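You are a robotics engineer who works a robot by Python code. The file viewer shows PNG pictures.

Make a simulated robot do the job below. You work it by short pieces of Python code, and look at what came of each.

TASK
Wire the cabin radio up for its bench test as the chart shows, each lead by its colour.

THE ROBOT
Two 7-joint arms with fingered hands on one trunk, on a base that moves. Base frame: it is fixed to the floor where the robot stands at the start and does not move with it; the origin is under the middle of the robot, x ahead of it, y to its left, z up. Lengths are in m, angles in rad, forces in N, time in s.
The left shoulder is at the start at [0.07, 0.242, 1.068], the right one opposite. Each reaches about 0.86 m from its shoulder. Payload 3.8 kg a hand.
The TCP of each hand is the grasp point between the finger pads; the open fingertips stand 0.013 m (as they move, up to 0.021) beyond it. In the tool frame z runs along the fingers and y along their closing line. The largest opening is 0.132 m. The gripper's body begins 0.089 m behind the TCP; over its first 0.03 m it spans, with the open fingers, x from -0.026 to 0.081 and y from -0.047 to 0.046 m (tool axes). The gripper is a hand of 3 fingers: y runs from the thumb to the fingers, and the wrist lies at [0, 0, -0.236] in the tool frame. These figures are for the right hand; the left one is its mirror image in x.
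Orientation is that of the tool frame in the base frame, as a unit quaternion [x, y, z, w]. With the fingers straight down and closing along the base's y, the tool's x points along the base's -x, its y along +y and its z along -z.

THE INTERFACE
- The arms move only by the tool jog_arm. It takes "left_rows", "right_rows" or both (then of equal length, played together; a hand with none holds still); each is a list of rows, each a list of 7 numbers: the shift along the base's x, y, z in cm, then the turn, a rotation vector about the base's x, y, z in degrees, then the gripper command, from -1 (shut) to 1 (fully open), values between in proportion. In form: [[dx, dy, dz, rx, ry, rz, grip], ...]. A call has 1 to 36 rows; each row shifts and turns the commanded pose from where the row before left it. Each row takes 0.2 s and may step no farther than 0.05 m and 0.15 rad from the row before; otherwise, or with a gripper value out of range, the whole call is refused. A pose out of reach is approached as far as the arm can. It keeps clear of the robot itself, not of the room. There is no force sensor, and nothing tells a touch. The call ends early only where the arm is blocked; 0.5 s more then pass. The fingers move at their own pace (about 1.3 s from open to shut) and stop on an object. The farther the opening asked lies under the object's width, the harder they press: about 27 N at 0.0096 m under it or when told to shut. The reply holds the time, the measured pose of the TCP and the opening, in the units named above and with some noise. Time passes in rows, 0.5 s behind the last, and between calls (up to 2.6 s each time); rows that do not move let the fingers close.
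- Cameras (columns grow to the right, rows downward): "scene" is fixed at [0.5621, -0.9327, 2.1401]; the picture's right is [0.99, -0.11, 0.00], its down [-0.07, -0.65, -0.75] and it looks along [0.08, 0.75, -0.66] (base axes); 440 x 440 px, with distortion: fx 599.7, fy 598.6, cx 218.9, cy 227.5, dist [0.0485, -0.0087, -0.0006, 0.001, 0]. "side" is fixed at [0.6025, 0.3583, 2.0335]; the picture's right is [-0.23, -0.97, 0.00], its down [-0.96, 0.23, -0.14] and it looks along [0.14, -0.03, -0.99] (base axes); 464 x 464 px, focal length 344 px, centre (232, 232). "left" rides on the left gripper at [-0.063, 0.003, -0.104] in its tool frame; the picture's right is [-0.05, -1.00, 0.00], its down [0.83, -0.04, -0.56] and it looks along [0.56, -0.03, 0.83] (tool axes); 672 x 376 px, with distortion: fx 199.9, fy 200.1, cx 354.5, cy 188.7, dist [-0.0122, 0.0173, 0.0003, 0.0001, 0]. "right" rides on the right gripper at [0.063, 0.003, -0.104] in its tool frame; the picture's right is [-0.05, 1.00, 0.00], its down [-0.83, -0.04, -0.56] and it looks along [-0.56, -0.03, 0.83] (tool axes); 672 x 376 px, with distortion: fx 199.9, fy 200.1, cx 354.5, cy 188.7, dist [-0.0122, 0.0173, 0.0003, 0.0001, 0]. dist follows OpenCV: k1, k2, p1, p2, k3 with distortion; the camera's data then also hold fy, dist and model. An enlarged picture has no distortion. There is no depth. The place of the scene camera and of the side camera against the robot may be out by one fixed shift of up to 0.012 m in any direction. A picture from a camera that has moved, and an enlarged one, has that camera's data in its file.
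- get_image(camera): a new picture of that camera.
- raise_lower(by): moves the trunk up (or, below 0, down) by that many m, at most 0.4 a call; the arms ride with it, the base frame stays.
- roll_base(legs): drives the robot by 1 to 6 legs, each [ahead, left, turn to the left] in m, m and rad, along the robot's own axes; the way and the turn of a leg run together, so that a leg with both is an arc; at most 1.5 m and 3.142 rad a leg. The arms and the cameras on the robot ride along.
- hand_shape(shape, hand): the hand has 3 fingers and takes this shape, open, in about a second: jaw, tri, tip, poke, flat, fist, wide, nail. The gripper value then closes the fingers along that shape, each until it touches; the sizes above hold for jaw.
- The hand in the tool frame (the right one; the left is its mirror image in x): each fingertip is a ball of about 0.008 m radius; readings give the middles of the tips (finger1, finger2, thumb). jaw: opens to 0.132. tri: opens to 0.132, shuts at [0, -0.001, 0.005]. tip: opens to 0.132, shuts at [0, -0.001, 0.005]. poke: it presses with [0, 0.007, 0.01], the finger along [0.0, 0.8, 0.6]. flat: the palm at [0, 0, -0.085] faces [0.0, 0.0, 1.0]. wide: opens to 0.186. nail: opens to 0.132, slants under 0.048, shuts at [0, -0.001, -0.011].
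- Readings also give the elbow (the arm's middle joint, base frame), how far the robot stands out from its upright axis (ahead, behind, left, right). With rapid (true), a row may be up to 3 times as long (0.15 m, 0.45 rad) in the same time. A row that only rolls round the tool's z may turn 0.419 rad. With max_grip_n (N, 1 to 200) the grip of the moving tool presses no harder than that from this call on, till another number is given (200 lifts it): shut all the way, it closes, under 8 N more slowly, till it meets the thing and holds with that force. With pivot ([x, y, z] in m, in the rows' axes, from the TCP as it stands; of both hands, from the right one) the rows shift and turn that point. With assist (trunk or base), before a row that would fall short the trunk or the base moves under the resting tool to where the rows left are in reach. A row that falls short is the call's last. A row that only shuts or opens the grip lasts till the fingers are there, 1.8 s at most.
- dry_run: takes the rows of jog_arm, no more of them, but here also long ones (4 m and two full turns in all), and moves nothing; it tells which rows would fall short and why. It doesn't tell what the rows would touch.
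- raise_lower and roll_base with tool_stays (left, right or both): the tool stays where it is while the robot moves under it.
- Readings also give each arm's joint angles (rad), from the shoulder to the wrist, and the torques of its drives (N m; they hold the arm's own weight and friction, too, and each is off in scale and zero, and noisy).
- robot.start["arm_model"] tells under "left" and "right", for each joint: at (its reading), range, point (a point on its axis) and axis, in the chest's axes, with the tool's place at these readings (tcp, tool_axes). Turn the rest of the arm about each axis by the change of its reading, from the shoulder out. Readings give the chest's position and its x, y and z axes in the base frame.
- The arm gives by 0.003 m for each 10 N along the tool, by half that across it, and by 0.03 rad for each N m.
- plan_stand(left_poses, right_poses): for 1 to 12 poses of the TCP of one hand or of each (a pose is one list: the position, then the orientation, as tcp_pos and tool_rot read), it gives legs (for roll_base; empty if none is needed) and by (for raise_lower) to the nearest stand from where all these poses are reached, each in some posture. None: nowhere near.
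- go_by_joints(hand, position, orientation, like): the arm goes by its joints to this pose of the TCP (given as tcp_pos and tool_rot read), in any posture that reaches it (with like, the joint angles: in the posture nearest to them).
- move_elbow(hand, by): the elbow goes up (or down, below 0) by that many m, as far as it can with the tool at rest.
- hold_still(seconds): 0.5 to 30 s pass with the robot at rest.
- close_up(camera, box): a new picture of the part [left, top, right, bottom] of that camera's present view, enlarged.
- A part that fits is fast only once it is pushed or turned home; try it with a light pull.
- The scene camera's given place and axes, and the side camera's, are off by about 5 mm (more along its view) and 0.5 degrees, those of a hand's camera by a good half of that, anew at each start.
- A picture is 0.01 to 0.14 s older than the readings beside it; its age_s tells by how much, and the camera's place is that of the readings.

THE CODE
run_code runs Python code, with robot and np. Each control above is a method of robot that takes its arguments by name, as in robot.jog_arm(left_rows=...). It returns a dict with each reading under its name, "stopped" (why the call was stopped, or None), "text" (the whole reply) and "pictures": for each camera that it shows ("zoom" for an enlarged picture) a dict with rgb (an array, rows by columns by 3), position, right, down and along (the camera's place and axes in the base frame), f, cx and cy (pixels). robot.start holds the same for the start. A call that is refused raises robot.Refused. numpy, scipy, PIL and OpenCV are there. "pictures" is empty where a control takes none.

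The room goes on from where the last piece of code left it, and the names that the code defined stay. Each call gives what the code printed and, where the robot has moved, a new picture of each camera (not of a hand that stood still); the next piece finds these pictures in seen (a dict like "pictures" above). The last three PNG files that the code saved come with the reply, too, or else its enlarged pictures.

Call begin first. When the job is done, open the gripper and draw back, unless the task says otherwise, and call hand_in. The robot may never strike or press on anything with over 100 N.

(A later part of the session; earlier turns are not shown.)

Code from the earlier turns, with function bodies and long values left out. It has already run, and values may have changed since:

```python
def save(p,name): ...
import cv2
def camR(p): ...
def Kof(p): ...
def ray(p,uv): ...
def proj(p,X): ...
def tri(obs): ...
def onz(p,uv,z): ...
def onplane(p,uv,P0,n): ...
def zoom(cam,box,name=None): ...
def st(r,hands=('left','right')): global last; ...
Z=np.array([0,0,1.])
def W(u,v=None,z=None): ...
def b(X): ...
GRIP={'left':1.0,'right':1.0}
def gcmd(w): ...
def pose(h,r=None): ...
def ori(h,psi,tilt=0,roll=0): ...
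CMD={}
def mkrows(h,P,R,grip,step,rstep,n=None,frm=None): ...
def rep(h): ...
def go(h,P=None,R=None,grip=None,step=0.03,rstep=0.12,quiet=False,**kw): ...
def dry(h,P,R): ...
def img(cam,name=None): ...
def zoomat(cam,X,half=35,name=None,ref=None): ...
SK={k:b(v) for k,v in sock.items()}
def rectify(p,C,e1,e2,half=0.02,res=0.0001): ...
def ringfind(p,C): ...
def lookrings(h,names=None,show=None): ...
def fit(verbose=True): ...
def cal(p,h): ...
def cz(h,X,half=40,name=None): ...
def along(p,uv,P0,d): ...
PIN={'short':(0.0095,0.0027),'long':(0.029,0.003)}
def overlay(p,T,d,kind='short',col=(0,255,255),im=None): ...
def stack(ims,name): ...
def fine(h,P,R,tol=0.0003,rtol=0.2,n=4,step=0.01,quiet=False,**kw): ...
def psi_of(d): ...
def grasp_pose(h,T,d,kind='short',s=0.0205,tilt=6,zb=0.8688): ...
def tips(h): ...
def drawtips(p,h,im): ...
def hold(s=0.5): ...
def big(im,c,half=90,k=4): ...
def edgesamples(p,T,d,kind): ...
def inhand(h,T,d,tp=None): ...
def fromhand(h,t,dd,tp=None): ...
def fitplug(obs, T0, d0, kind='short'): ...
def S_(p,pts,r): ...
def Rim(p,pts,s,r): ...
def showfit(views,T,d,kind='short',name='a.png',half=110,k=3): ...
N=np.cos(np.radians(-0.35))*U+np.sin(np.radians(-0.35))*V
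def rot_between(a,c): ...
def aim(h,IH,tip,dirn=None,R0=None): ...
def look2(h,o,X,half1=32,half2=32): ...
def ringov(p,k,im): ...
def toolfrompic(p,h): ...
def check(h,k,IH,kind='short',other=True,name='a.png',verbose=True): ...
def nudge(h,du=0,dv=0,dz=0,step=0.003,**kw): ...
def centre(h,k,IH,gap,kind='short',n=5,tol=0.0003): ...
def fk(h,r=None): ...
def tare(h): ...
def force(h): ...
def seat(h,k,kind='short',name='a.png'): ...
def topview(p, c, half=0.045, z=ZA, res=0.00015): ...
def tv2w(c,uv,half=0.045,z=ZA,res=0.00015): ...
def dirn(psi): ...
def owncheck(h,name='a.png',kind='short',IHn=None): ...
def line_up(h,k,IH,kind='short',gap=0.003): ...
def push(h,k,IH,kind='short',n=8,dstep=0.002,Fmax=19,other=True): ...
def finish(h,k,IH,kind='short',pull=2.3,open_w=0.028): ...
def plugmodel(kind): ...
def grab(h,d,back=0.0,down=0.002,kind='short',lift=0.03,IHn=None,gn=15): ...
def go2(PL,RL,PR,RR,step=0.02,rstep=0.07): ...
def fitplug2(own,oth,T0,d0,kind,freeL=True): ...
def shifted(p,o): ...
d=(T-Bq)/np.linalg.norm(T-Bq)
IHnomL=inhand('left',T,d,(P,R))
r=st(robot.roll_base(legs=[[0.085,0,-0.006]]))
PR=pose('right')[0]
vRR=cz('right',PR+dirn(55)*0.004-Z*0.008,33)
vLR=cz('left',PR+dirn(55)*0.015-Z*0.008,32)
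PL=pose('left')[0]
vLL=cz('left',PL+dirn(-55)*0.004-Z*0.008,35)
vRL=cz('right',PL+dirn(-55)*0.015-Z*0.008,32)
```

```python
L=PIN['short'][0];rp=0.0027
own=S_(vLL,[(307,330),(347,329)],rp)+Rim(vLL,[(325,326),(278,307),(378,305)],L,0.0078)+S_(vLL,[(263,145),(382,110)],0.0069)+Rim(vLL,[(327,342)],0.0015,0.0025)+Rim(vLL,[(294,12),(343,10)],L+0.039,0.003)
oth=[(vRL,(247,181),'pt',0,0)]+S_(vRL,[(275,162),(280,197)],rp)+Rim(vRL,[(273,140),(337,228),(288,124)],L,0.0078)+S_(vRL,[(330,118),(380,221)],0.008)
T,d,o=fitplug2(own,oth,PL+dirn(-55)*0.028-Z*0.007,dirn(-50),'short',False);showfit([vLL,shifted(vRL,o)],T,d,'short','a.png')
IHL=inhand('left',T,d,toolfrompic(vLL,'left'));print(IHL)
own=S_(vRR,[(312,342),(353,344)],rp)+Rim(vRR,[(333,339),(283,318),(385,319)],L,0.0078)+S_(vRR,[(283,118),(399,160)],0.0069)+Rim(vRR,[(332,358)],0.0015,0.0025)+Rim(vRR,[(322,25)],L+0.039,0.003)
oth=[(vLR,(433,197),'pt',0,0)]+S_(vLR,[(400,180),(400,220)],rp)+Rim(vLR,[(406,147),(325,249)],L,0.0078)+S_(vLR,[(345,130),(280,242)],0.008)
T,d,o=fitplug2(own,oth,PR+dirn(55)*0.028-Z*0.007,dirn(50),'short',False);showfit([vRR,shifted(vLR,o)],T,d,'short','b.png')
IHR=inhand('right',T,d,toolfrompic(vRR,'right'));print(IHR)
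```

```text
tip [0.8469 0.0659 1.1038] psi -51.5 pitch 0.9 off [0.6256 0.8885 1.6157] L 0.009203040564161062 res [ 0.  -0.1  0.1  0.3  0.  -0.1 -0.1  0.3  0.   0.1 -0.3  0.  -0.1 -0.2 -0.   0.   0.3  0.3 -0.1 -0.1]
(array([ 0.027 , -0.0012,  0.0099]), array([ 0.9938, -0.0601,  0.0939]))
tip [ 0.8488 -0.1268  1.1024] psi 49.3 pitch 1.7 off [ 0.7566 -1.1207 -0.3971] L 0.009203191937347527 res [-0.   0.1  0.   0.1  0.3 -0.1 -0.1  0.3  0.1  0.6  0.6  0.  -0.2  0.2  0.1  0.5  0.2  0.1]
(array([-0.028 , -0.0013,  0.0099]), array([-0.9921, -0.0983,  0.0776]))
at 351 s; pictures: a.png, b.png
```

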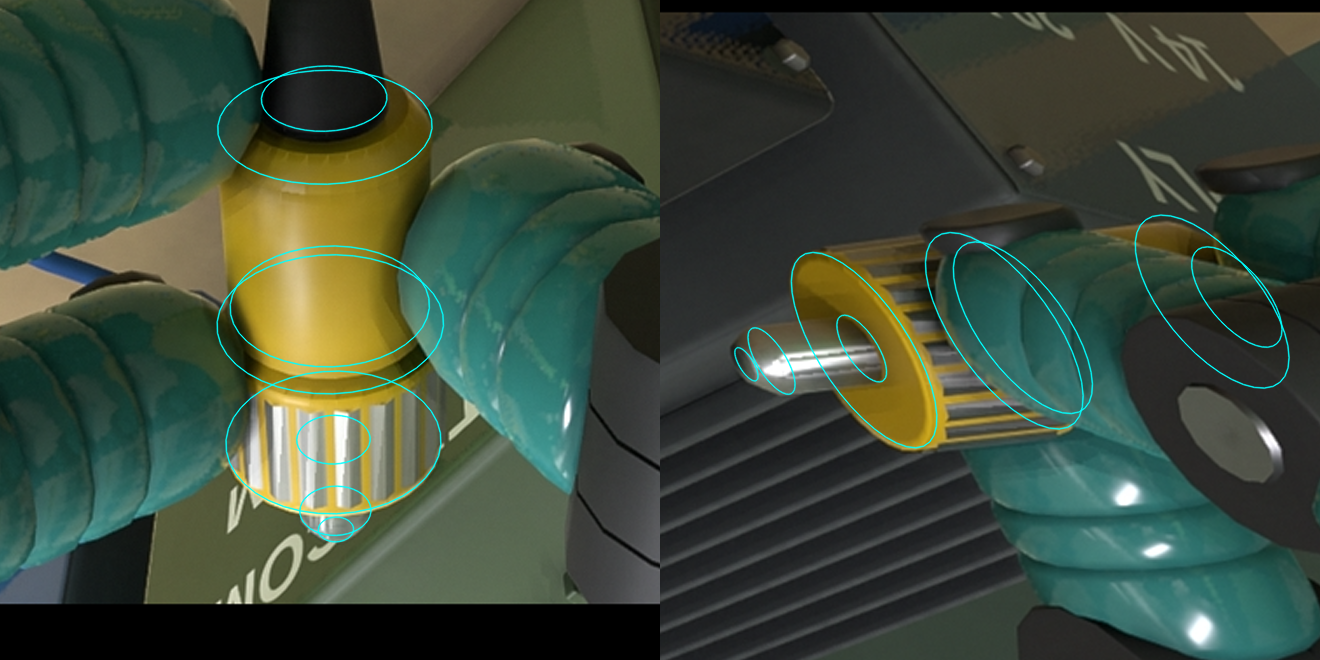

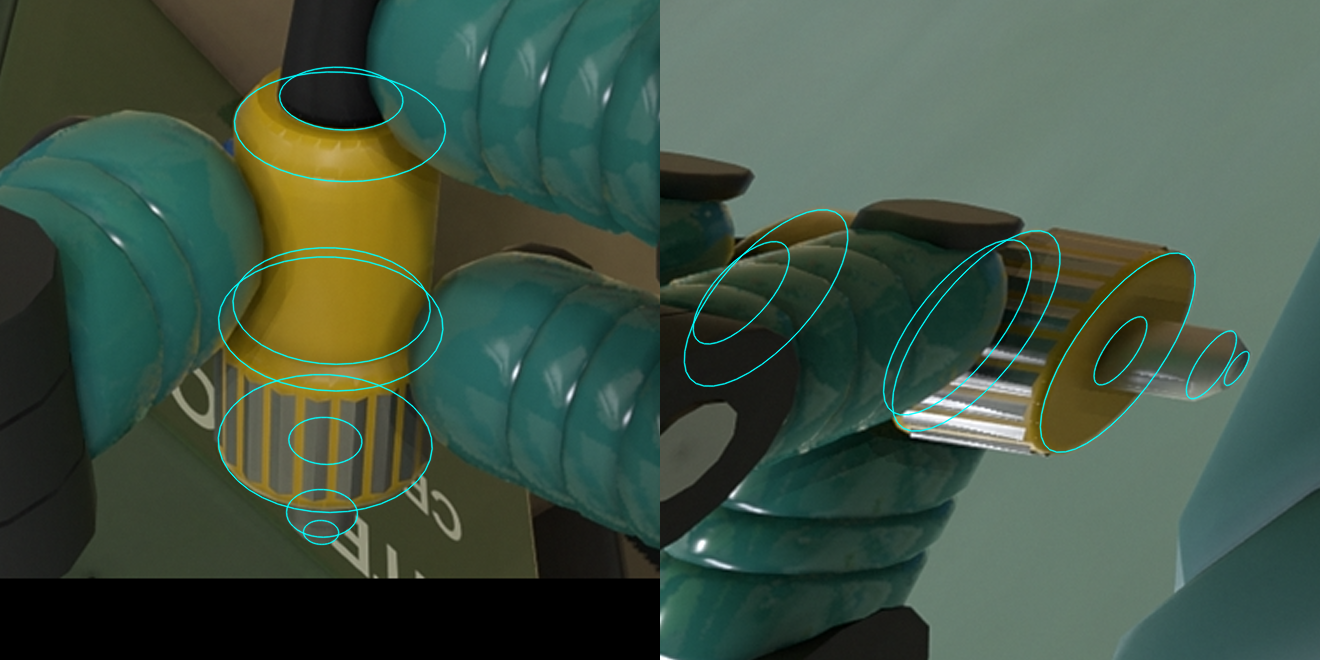

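```python
go2(W(0.85,0.10,1.03),ori('left',-25,6),W(0.85,-0.203,0.96),ori('right',6,6),step=0.015,rstep=0.07)
go('right',W(0.87,-0.203,0.922),ori('right',6,6),step=0.01,quiet=True)
def measure(h,k,IH,kind='short',n=4):
    # tip minus ring, averaged over looks; tiny out-and-back moves refresh the reading noise
    es=[]
    for i in range(n):
        p=cz(h,W(SK[k])-N*0.010,32 if kind=='short' else 42)
        tp=toolfrompic(p,h);T,d=fromhand(h,*IH,tp)
        C,sc,_=ringfind(p,W(SK[k]))
        if C is not None and sc>0.5:
            o=np.array(p['position']);v=(C-o)/np.linalg.norm(C-o)
            o2=o+(pose(h)[0]-tp[0])*0.5
            Cb=o+v*((W(SK[k])-o2)@v)
            es.append(b(T-Cb))
        if i<n-1:
            g=GRIP[h];st(robot.jog_arm(**{h+'_rows':[[float(x) for x in list(-N*0.3)+[0,0,0,g]],[0,0,0,0,0,0,g],[float(x) for x in list(N*0.3)+[0,0,0,g]]]}))
    es=np.array(es);print(np.round(es*1000,1).tolist());return es.mean(0)
line_up('right','IN',IHR)
e=measure('right','IN',IHR,n=5);print(e*1000)
nudge('right',-0.002-e[0],-e[1],-e[2])
e,vs=check('right','IN',IHR)
```

```text
left at [0.8503 0.0984 1.0303] w=0.0115 q=[1.782, 0.682, -1.236, 1.25, 1.613, -1.583, -1.056] err=[ 0.3311 -1.6474  0.3   ] mm rot=[ 0.2347 -0.1897 -0.1815]
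right at [ 0.8514 -0.2028  0.9607] w=0.0091 q=[1.566, 1.007, -1.241, 1.417, 1.559, -1.477, -0.939] err=[1.4191 0.1865 0.7   ] mm rot=[0.037  0.1346 0.3155]
tip-ring mm [-6.2  2.1 -0.1] ring off [ 0.  -0.5  1. ] sc 0.88 psi -0.2 pitch 0.0 w 0.0091 lead [-0.8 -1.5 -0.9]
tip-ring mm [-2.8 -1.1 -1. ] ring off [-0.  -1.6  0.5] sc 0.80 psi -0.3 pitch 0.2 w 0.0091 lead [-1.   0.7  0.6]
[[-4.1, 0.4, 0.7], [-4.2, -0.6, -0.6], [-3.9, -0.4, -0.1], [-3.8, -0.7, -0.2], [-3.8, -1.0, 0.1]]
[-3.9658 -0.4419 -0.0215]
tip-ring mm [-2.7  0.4  0.4] ring off [ 0.  -1.2 -0.1] sc 0.73 psi -0.2 pitch 0.1 w 0.0091 lead [0.8 0.1 0.3]
at 361 s; pictures: scene, right, left, side, a.png
```

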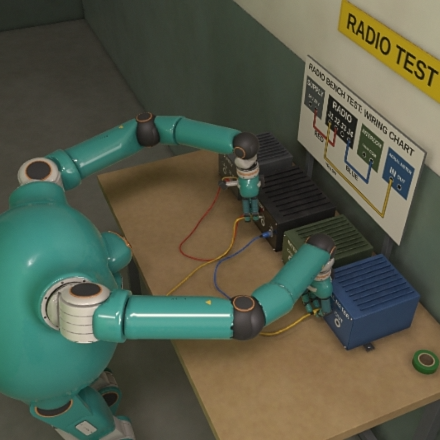

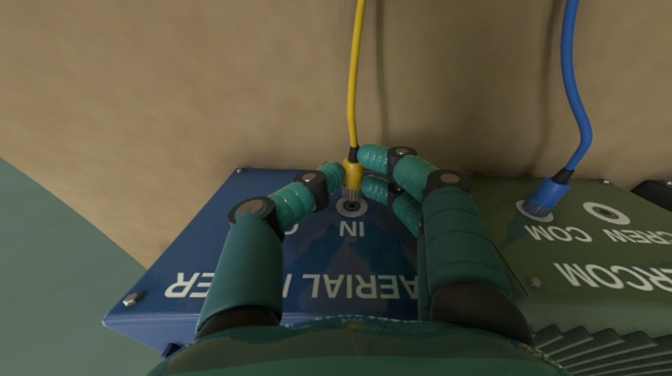

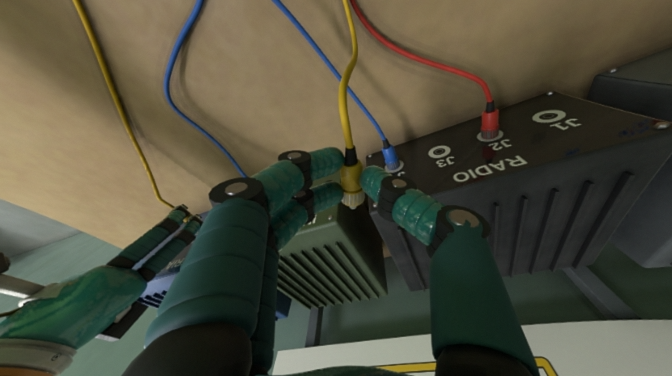

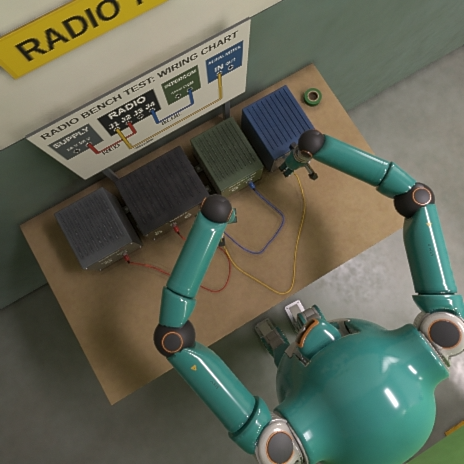

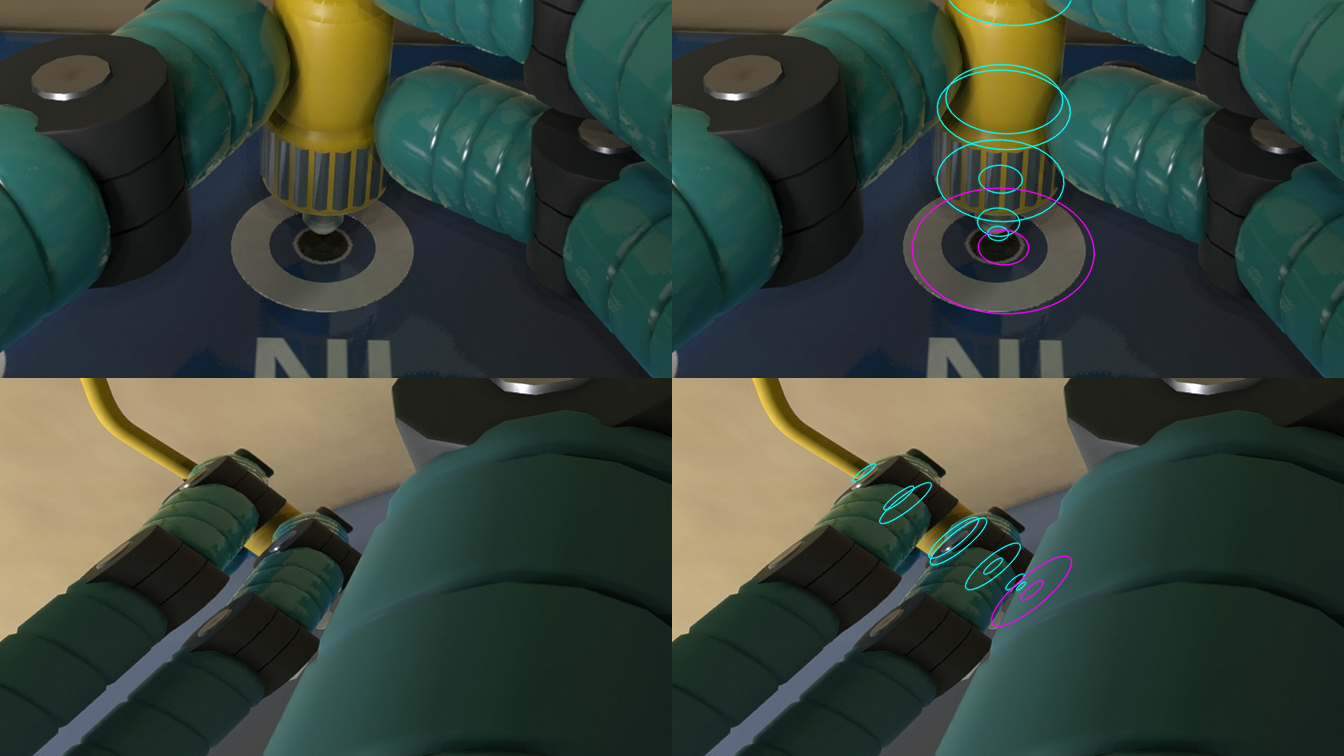

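```python
nudge('right',0,0.0003,0);tare('right')
e,vs=push('right','IN',IHR,n=3,Fmax=6,other=False)
```

```text
0 F [ 0.  -0.2 -0.1] depth mm 1.6 w 0.0091
1 F [ 2.2 -0.1 -0.4] depth mm 1.2 w 0.0091
2 F [ 4.1 -0.1 -0.5] depth mm 2.3 w 0.0091
tip-ring mm [2.6 1.  0.2] ring off [-0.  -1.4  1.9] sc 0.63 psi -0.3 pitch -0.1 w 0.0091 lead [ 1.5 -0.1 -1.4]
at 364 s; pictures: scene, right, side, a.png
```

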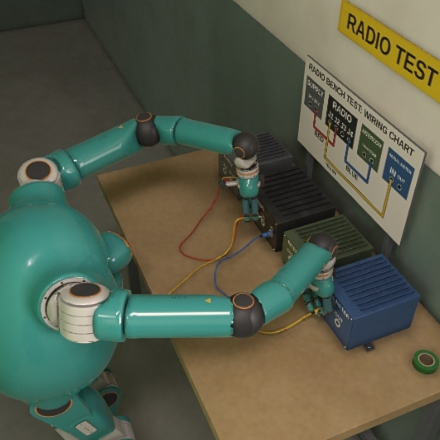

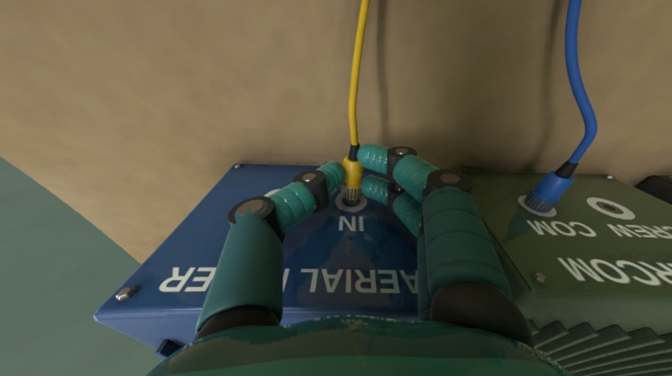

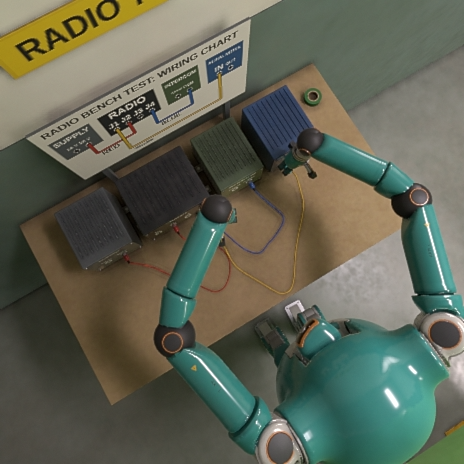

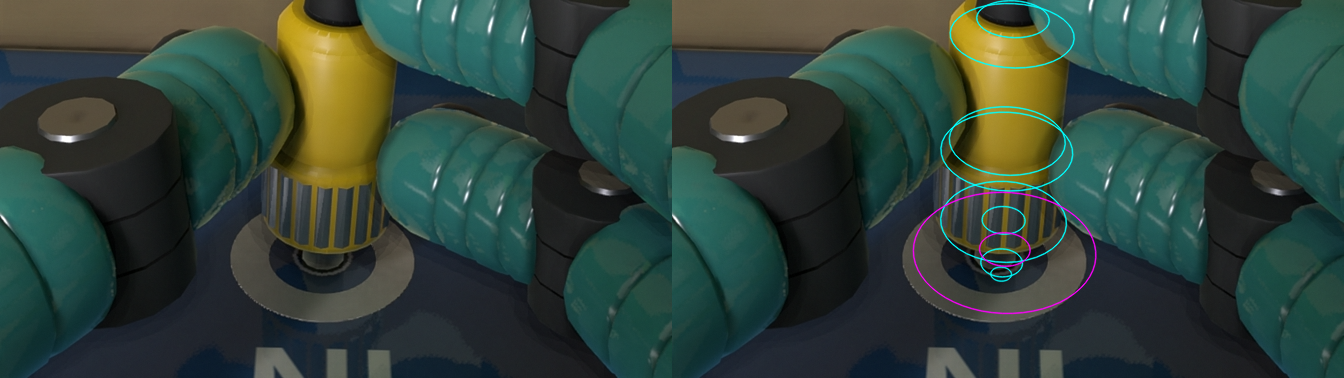

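```python
e,vs=push('right','IN',IHR,n=8,Fmax=17.5,other=False)
```

```text
0 F [ 6.4 -0.7 -0.8] depth mm 4.2 w 0.0083
1 F [ 9.9 -0.4 -1.4] depth mm 4.5 w 0.0068
2 F [12.4 -0.1 -1.2] depth mm 5.7 w 0.0068
3 F [11.3 -0.7 -1.7] depth mm 9.2 w 0.0068
4 F [11.6 -0.7 -2.4] depth mm 9.9 w 0.0068
5 F [15.3 -0.3 -3.5] depth mm 10.6 w 0.0068
6 F [21.5  1.1 -4.5] depth mm 11.0 w 0.008
ring not found 0.32036135
tip-ring mm [10.7 -0.9  1. ] ring off [0. 0. 0.] sc 0.32 psi -0.1 pitch -0.7 w 0.008 lead [ 7.3  0.4 -0.8]
at 369 s; pictures: scene, right, side, a.png
```

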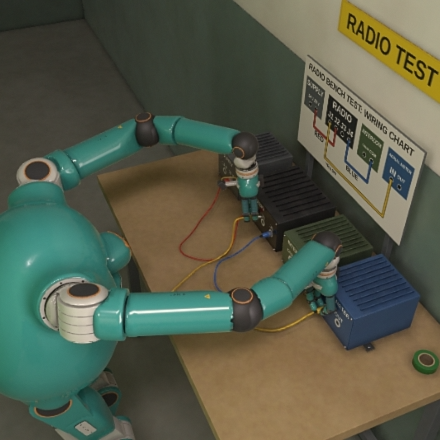

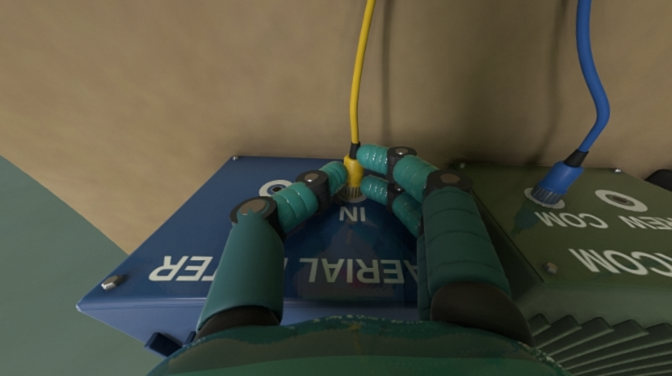

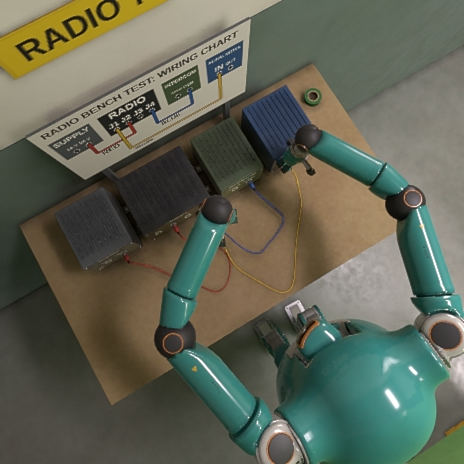

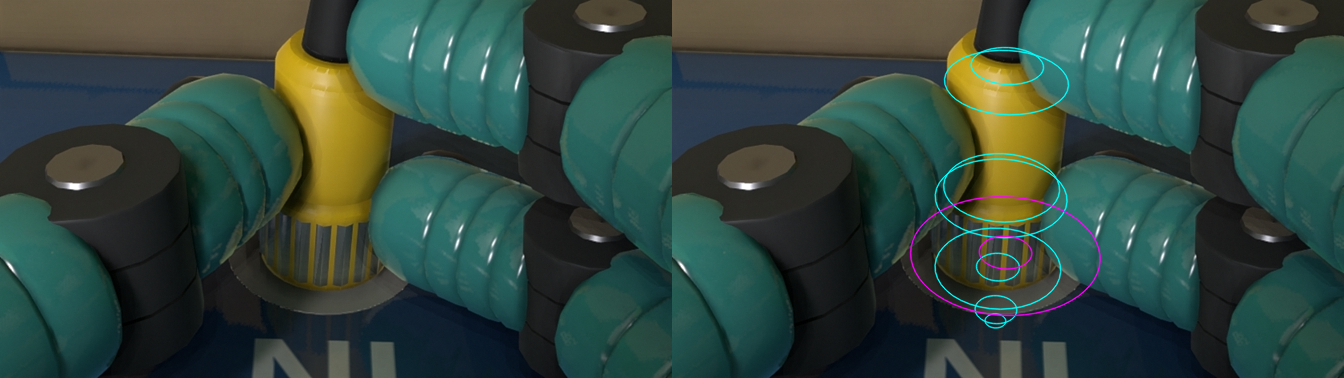

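```python
finish('right','IN',IHR,pull=2.0)
go('right',W(0.86,-0.20,0.98),ori('right',0,6),grip=gcmd(0.06),quiet=True)
seat('right','IN',name='a.png')
go('right',W(0.80,-0.14,1.05),ori('right',0,6),quiet=True)
r=st(robot.roll_base(legs=[[0.0,0.12,0]],tool_stays='left'));CMD.clear();print(r['robot x, y, heading'],r['stopped'])
go('left',W(0.83,0.286,1.0),ori('left',-4,6),step=0.012,rstep=0.06)
go('left',W(0.86,0.286,0.935),ori('left',-4,6),step=0.01)
p=owncheck('left','c.png',IHn=IHL)
```

```text
pull [-4.5 -0.4 -2.3] depth mm 8.7
ring not found 0.3466621
tip-ring mm [10.6 -0.8  0.8] ring off [0. 0. 0.] sc 0.35 psi -0.2 pitch 0.4 w 0.0074 lead [-3.4  0.4 -0. ]
[-2.4 -0.6 -1.7]
[-0.6 -0.4 -0. ]
[0.2202, 0.2287, 0.3] None
left at [0.8327 0.2877 0.9992] w=0.0109 q=[1.651, 0.848, -1.197, 1.452, 1.55, -1.581, -0.684] err=[ 2.6605  1.7312 -0.8   ] mm rot=[ 0.0335  0.2252 -0.1598]
left at [0.8631 0.2874 0.9349] w=0.011 q=[1.581, 0.764, -1.255, 1.309, 1.482, -1.464, -0.766] err=[ 3.0599  1.3734 -0.1   ] mm rot=[-0.046  -0.2255 -0.2763]
at 387 s; pictures: scene, right, left, side, b.png, a.png, c.png
```

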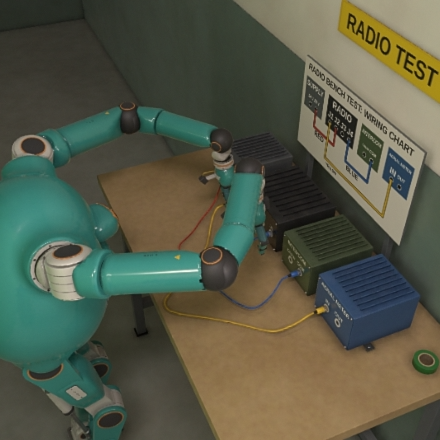

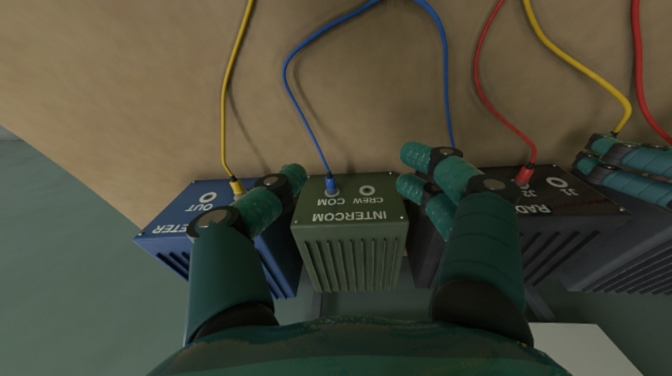

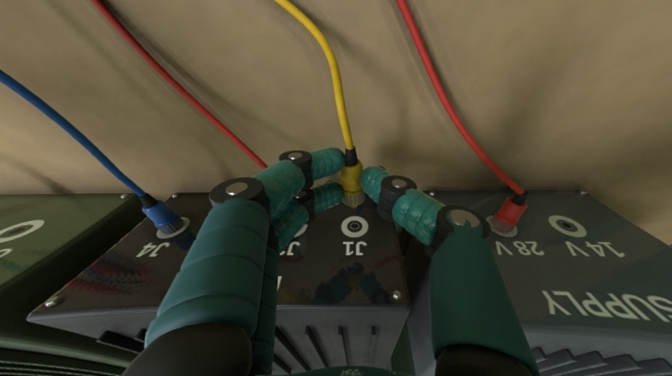

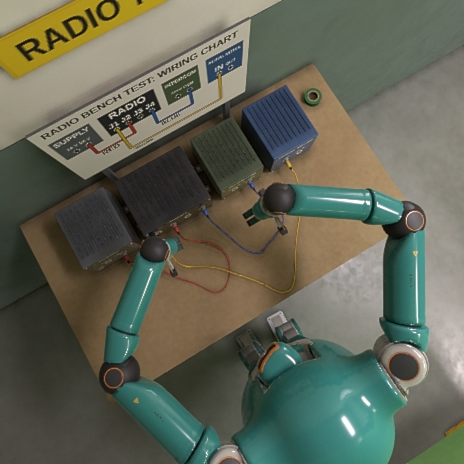

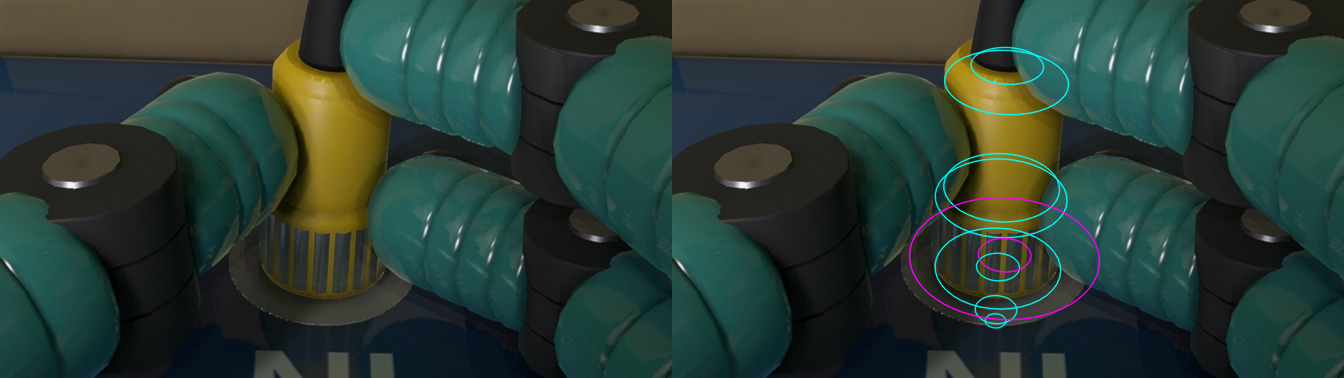

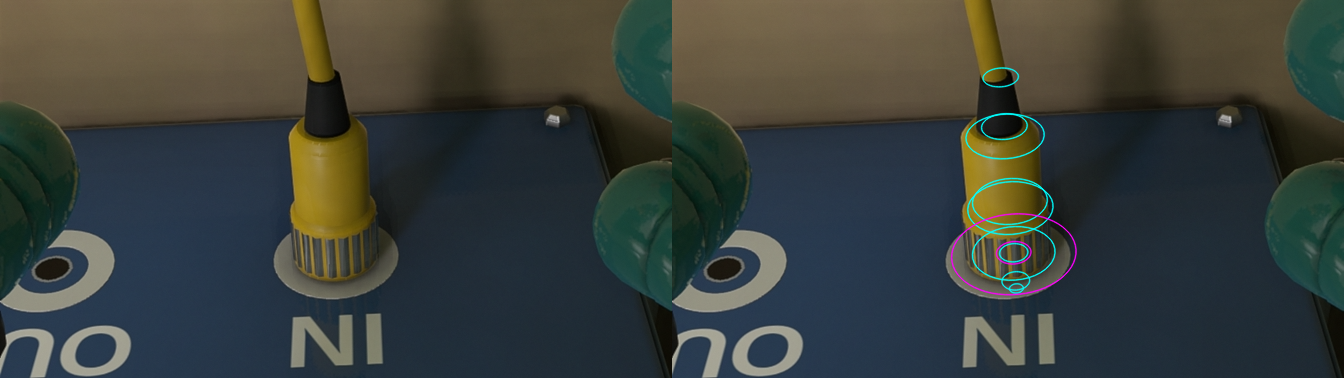

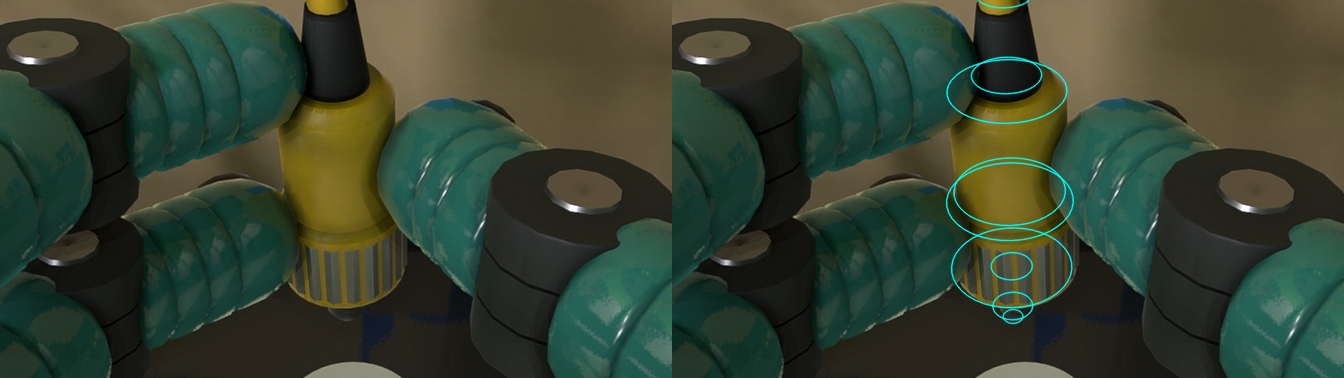

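```python
go('left',W(0.86,0.286,0.985),ori('left',-50,6),step=0.01,rstep=0.06,quiet=True)
go('right',W(0.84,0.06,0.97),ori('right',20,6),grip=gcmd(0.03),quiet=True);hold()
PL=pose('left')[0];vLL=cz('left',PL+dirn(-50)*0.004-Z*0.008,35);vRL=cz('right',PL+dirn(-50)*0.015-Z*0.008,32)
stack([vLL['rgb'],vRL['rgb']],'a.png')
```

```text
at 392 s; pictures: scene, right, left, side, a.png
```

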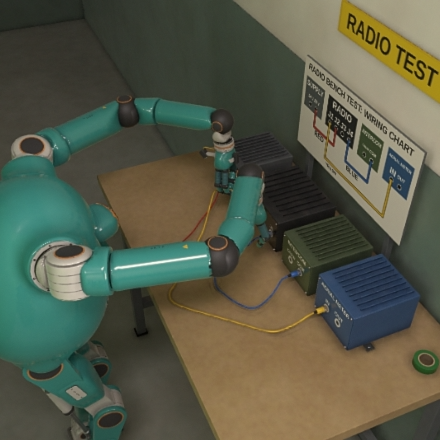

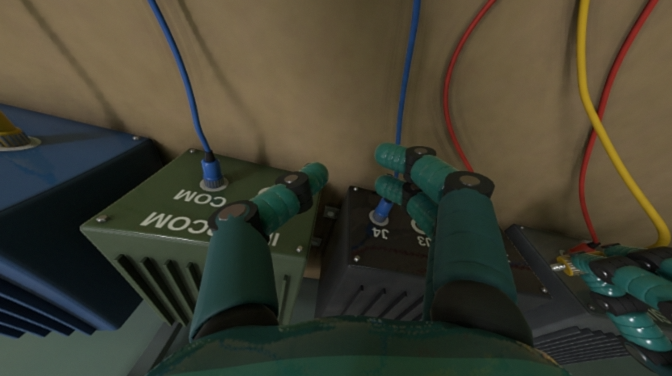

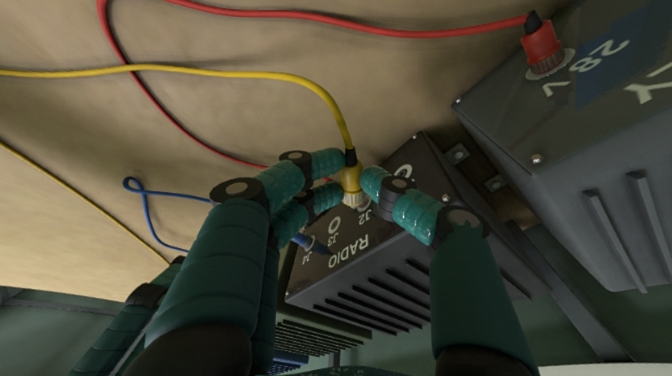

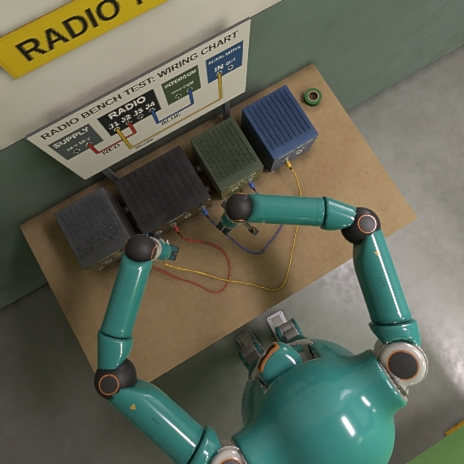

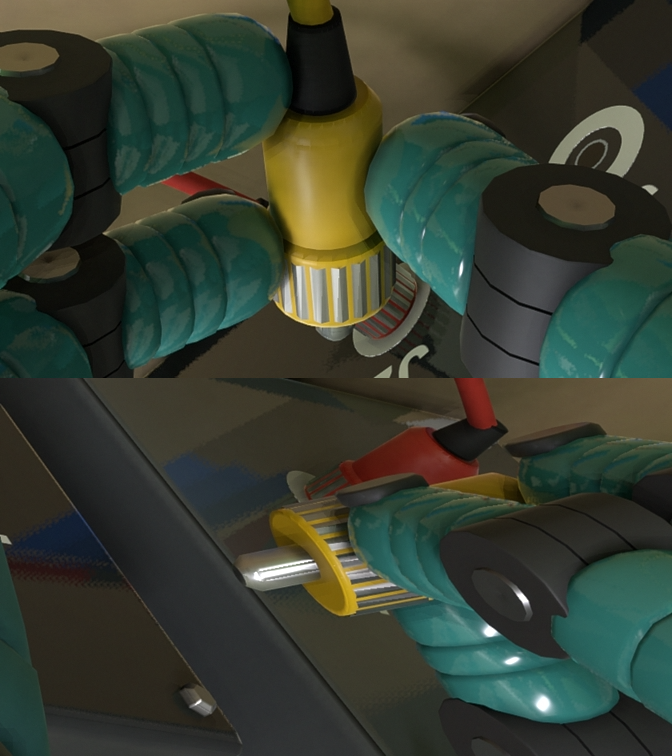

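```python
own=S_(vLL,[(316,330),(354,329)],rp)+Rim(vLL,[(333,327),(284,309),(384,305)],L,0.0078)+S_(vLL,[(264,150),(382,110)],0.0069)+Rim(vLL,[(335,342)],0.0015,0.0025)+Rim(vLL,[(289,18),(340,14)],L+0.039,0.003)
oth=[(vRL,(241,193),'pt',0,0)]+S_(vRL,[(272,171),(290,208)],rp)+Rim(vRL,[(270,140),(345,237),(282,132)],L,0.0078)+S_(vRL,[(325,123),(400,228)],0.008)
T,d,o=fitplug2(own,oth,PL+dirn(-50)*0.028-Z*0.007,dirn(-45),'short',False);showfit([vLL,shifted(vRL,o)],T,d,'short','b.png')
IHL=inhand('left',T,d,toolfrompic(vLL,'left'));print(IHL)
go('right',W(0.82,0.02,1.02),ori('right',20,6),quiet=True)
go('left',W(0.86,0.286,0.96),ori('left',-6,6),step=0.01,rstep=0.06,quiet=True)
go('left',W(0.875,0.286,0.922),ori('left',-6,6),step=0.008,quiet=True)
line_up('left','J1',IHL)
e=measure('left','J1',IHL,n=5);print(e*1000)
nudge('left',-0.002-e[0],-e[1],-e[2])
e,vs=check('left','J1',IHL,other=False)
```

```text
tip [0.8816 0.2669 0.9786] psi -45.1 pitch -0.7 off [1.0491 0.7103 1.7917] L 0.009200399657439764 res [-0.1 -0.2  0.   0.3  0.  -0.1 -0.1  0.4  0.   0.2 -0.5  0.2  0.3 -0.   0.1  0.3  0.2  0.2 -0.2  0.2]
(array([ 0.0269, -0.0022,  0.0101]), array([ 0.9884, -0.09  ,  0.1221]))
tip-ring mm [-5.7  0.4 -0.5] ring off [0.  1.  0.5] sc 0.78 psi -0.7 pitch -0.0 w 0.011 lead [-1.3 -1.5 -0.1]
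tip-ring mm [-1.7  0.5  0.4] ring off [-0.   0.7  0.6] sc 0.66 psi -0.7 pitch 0.0 w 0.011 lead [-2.6 -1.8 -0.5]
[[-2.8, -0.4, 0.8], [-3.4, -0.1, 0.4], [-3.3, -0.3, 1.0], [-3.9, -0.2, 1.0], [-3.6, -0.2, 0.3]]
[-3.4046 -0.2633  0.7147]
tip-ring mm [-1.8  0.6  1.4] ring off [-0.   0.7  0.9] sc 0.65 psi -0.7 pitch -0.0 w 0.0112 lead [-1.7 -1.9 -2.7]
at 404 s; pictures: scene, right, left, side, b.png, a.png
```

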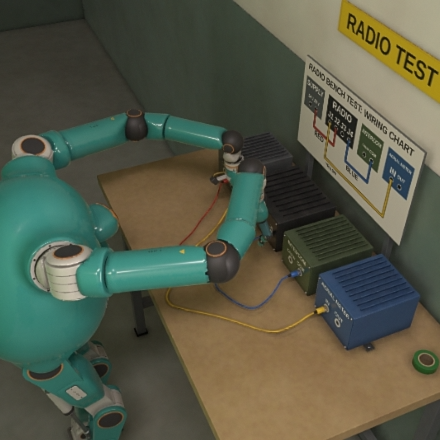

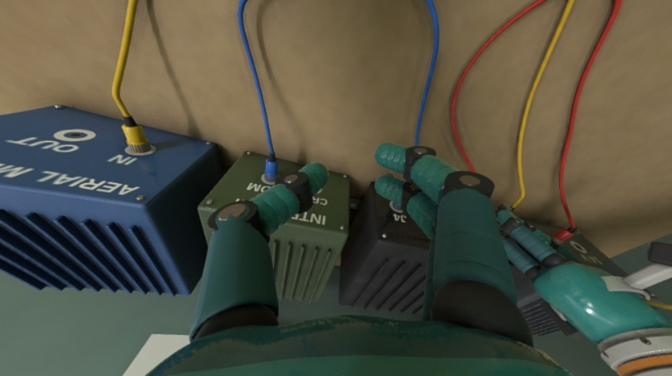

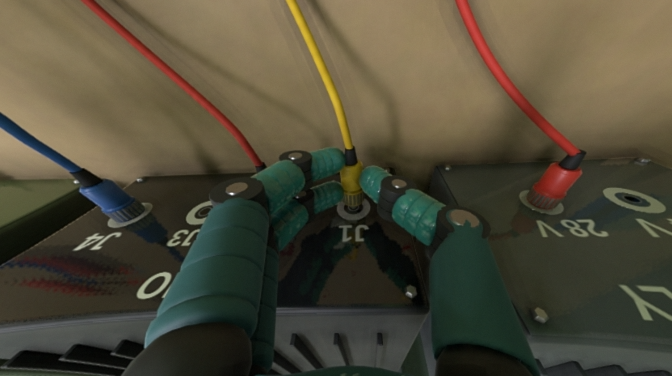

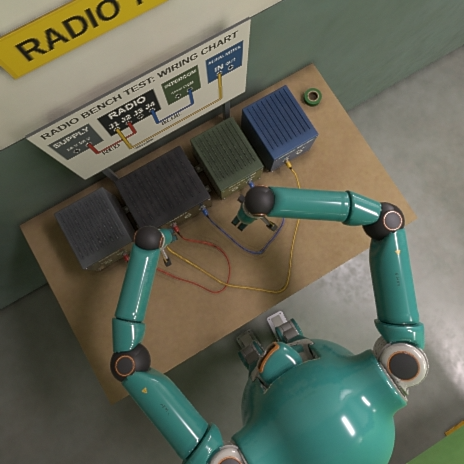

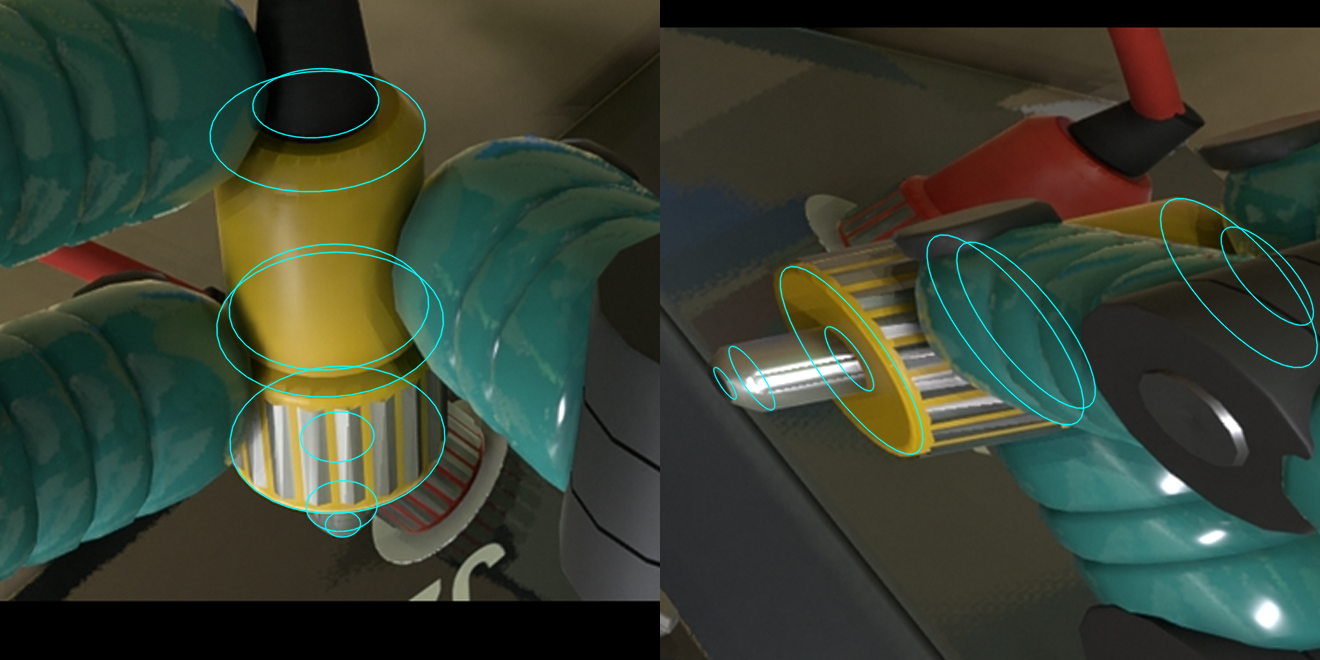

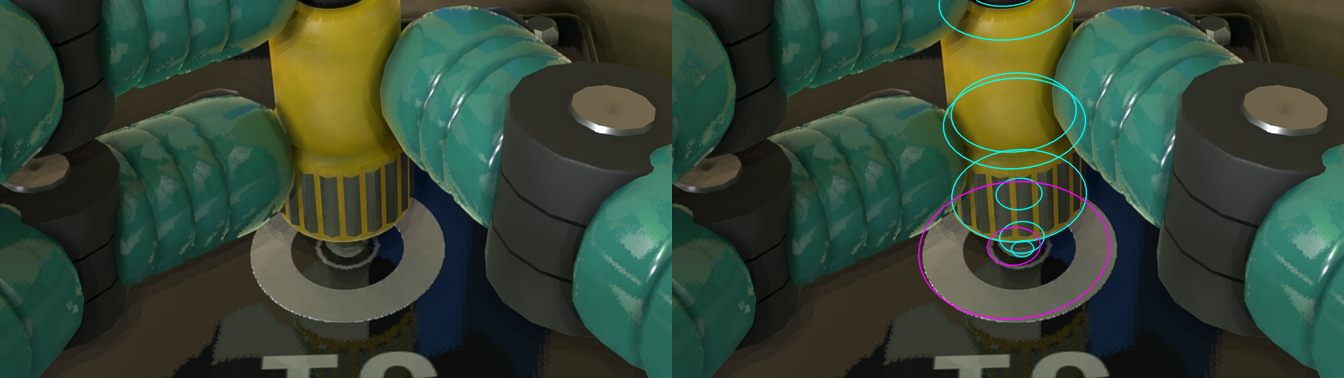

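```python
nudge('left',0,-0.0002,-0.0006);tare('left')
e,vs=push('left','J1',IHL,n=3,Fmax=4.5,other=False)
```

```text
0 F [1.5 0.1 1.6] depth mm 0.8 w 0.0112
1 F [ 3.6 -1.1  1.6] depth mm 1.0 w 0.0103
2 F [ 6.5 -2.4  1. ] depth mm 3.7 w 0.0101
tip-ring mm [ 1.3 -0.5  0.6] ring off [0.  0.3 0.2] sc 0.59 psi -0.8 pitch -0.1 w 0.0101 lead [ 1.1 -0.8 -1.8]
at 406 s; pictures: scene, left, side, a.png
```

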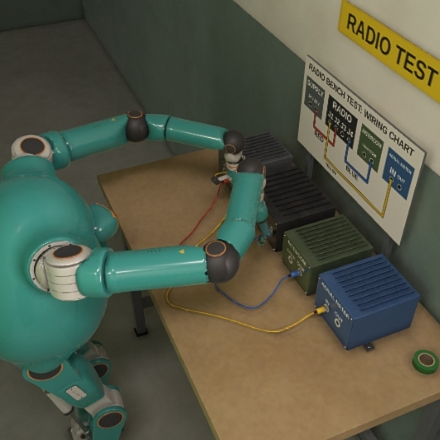

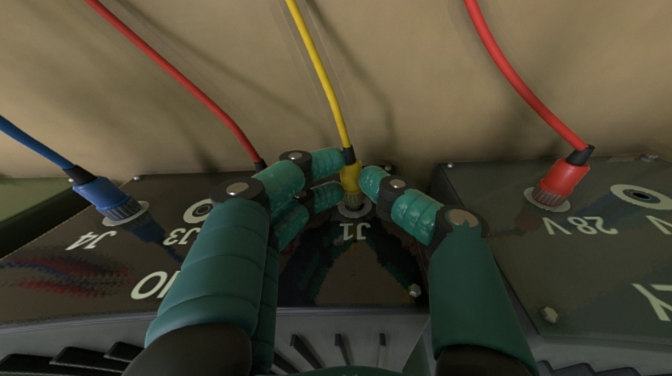

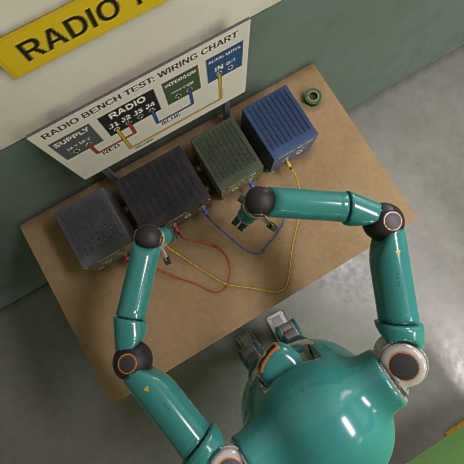

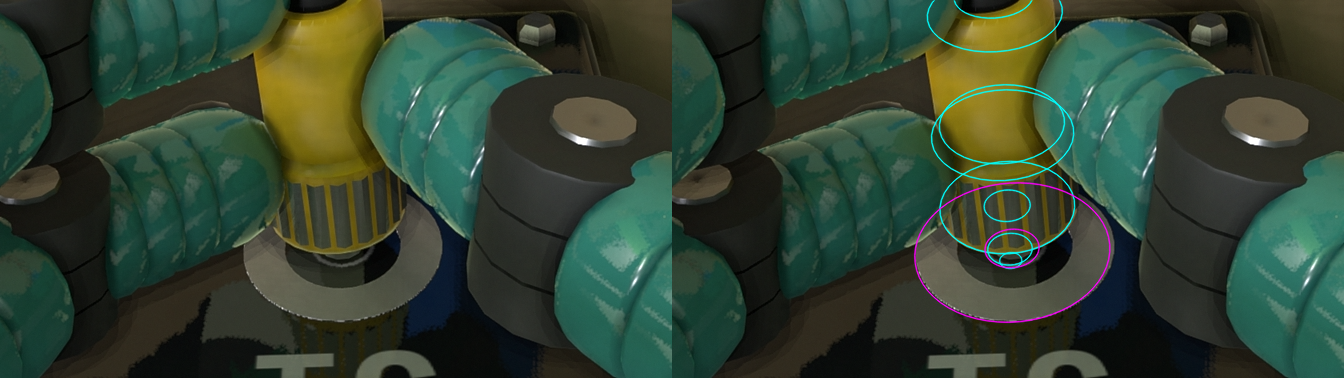

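```python
e,vs=push('left','J1',IHL,n=8,Fmax=18.5,other=False)
```

```text
0 F [ 8.6 -3.   0.4] depth mm 3.8 w 0.0101
1 F [11.4 -3.4  0.2] depth mm 3.4 w 0.0101
2 F [14.4 -4.3 -0.4] depth mm 4.9 w 0.0101
3 F [14.3 -4.8 -1.5] depth mm 8.4 w 0.01
4 F [16.  -4.8 -3.3] depth mm 8.8 w 0.0103
5 F [21.3 -6.2 -2.5] depth mm 9.6 w 0.0104
ring not found 0
tip-ring mm [ 8.1 -0.9  1. ] ring off [0. 0. 0.] sc 0.00 psi -1.0 pitch -0.6 w 0.0104 lead [ 6.3 -0.2 -2.3]
at 411 s; pictures: scene, left, side, a.png
```

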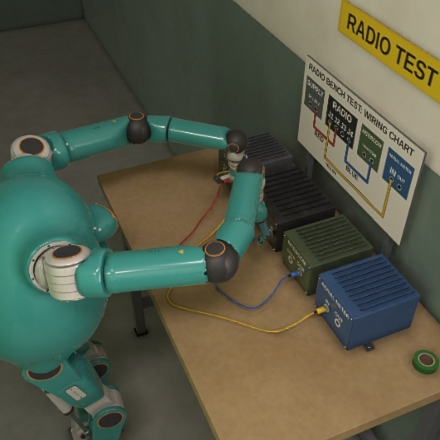

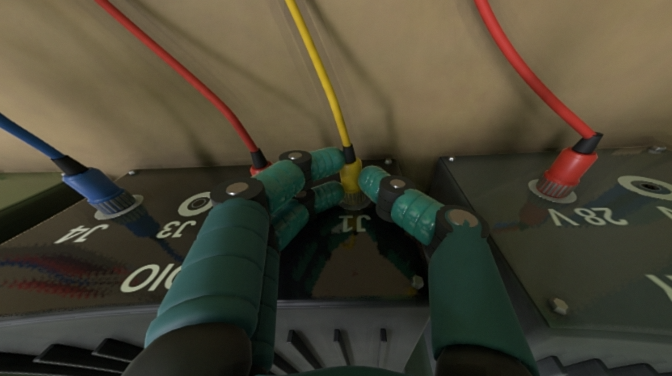

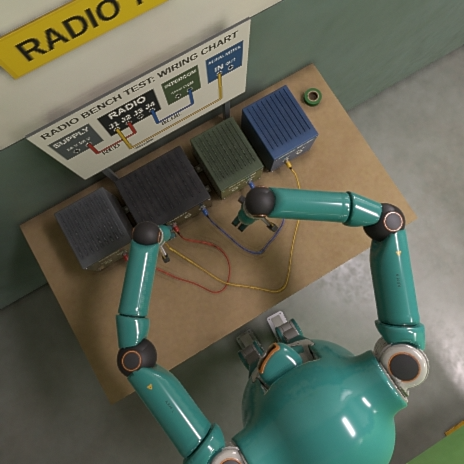

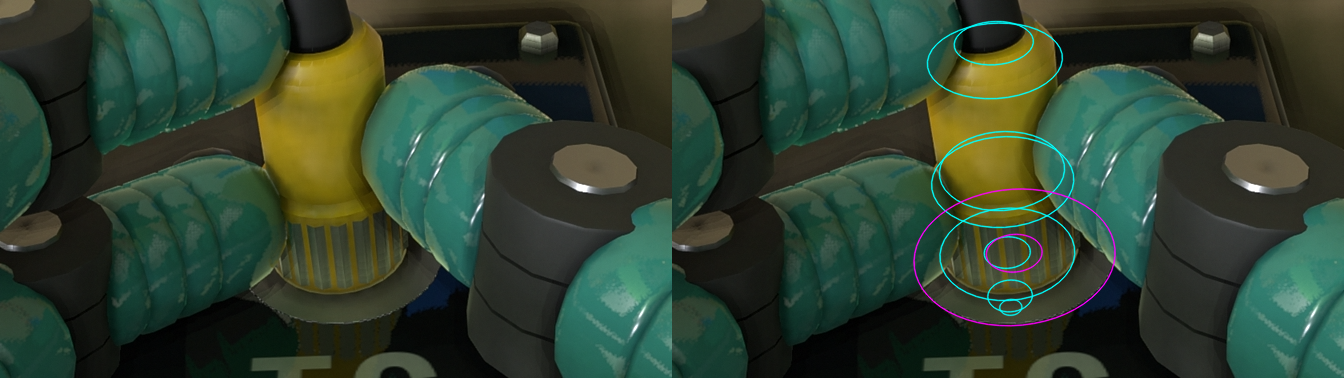

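```python
finish('left','J1',IHL,pull=1.5)
go('left',W(0.80,0.40,1.05),ori('left',0,6),grip=gcmd(0.06),quiet=True)
def graze(h,k,psi):
    sg=1 if psi>0 else -1
    go(h,W(SK[k][0]-0.006,SK[k][1]+sg*0.01,1.04),ori(h,psi,6),grip=gcmd(0.06),quiet=True)
    p=cz(h,W(SK[k])-N*0.012,32)
    im,g=rectify(p,W(SK[k])-N*0.010,-np.cross(Z,N),-N,0.02,0.0001)
    im=im.copy();cv2.putText(im,k,(5,25),0,0.8,(255,255,255),2);print(k,b(p['position']))
    return im
go('right',W(0.85,-0.15,1.06),ori('right',45,6),quiet=True)
ims=[graze('right',k,90) for k in ['IN','COM','J4']]
go('right',W(0.80,-0.12,1.06),ori('right',30,6),quiet=True)
go('left',W(0.85,0.42,1.06),ori('left',-45,6),quiet=True)
ims2=[graze('left',k,-90) for k in ['28V','J1','J2']]
stack([np.concatenate(ims,1),np.concatenate(ims2,1)],'a.png')
```

```text
pull [-3.5 -1.  -0.6] depth mm 7.5
ring not found 0.2246826
tip-ring mm [ 7.4 -0.2  1.3] ring off [0. 0. 0.] sc 0.22 psi -0.7 pitch 0.3 w 0.0105 lead [-3.9 -0.7 -2.2]
[-3.  -1.6  1.4]
[-0.7 -0.4  1.8]
IN [ 0.9035 -0.2637  1.1444]
COM [ 0.9029 -0.121   1.1443]
t: 426.0
left_tcp_pos: [0.6437, 0.6246, 1.0512]
left_tool_rot: [0.988, 0.148, 0.053, -0.009]
left_width: 0.0598
left_shape: jaw
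left_fingertips: [[-0.0123, 0.0381, 0.005], [0.0121, 0.0378, 0.0049], [-0.0002, -0.0396, 0.0044]]
left_joint angles: [1.637, 1.18, -1.145, 1.628, 1.655, -1.635, -0.756]
left_joint torques: [20.39, 4.83, 4.11, -0.55, -0.06, -0.03, 0.05]
left_elbow: [0.3513, 0.7409, 1.2405]
Traceback (most recent call last):
  File "code86", line 12, in <module>
    ims=[graze('right',k,90) for k in ['IN','COM','J4']]
         ~~~~~^^^^^^^^^^^^^^
  File "code86", line 6, in graze
    go(h,W(SK[k][0]-0.006,SK[k][1]+sg*0.01,1.04),ori(h,psi,6),grip=gcmd(0.06),quiet=True)
    ~~^^^^^^^^^^^^^^^^^^^^^^^^^^^^^^^^^^^^^^^^^^^^^^^^^^^^^^^^^^^^^^^^^^^^^^^^^^^^^^^^^^^
  File "code8", line 38, in go
    print(r['text'][:400]); CMD.pop(h); raise RuntimeError('short')
                                        ^^^^^^^^^^^^^^^^^^^^^^^^^^^
RuntimeError: short
at 426 s; pictures: scene, right, left, side, b.png
```

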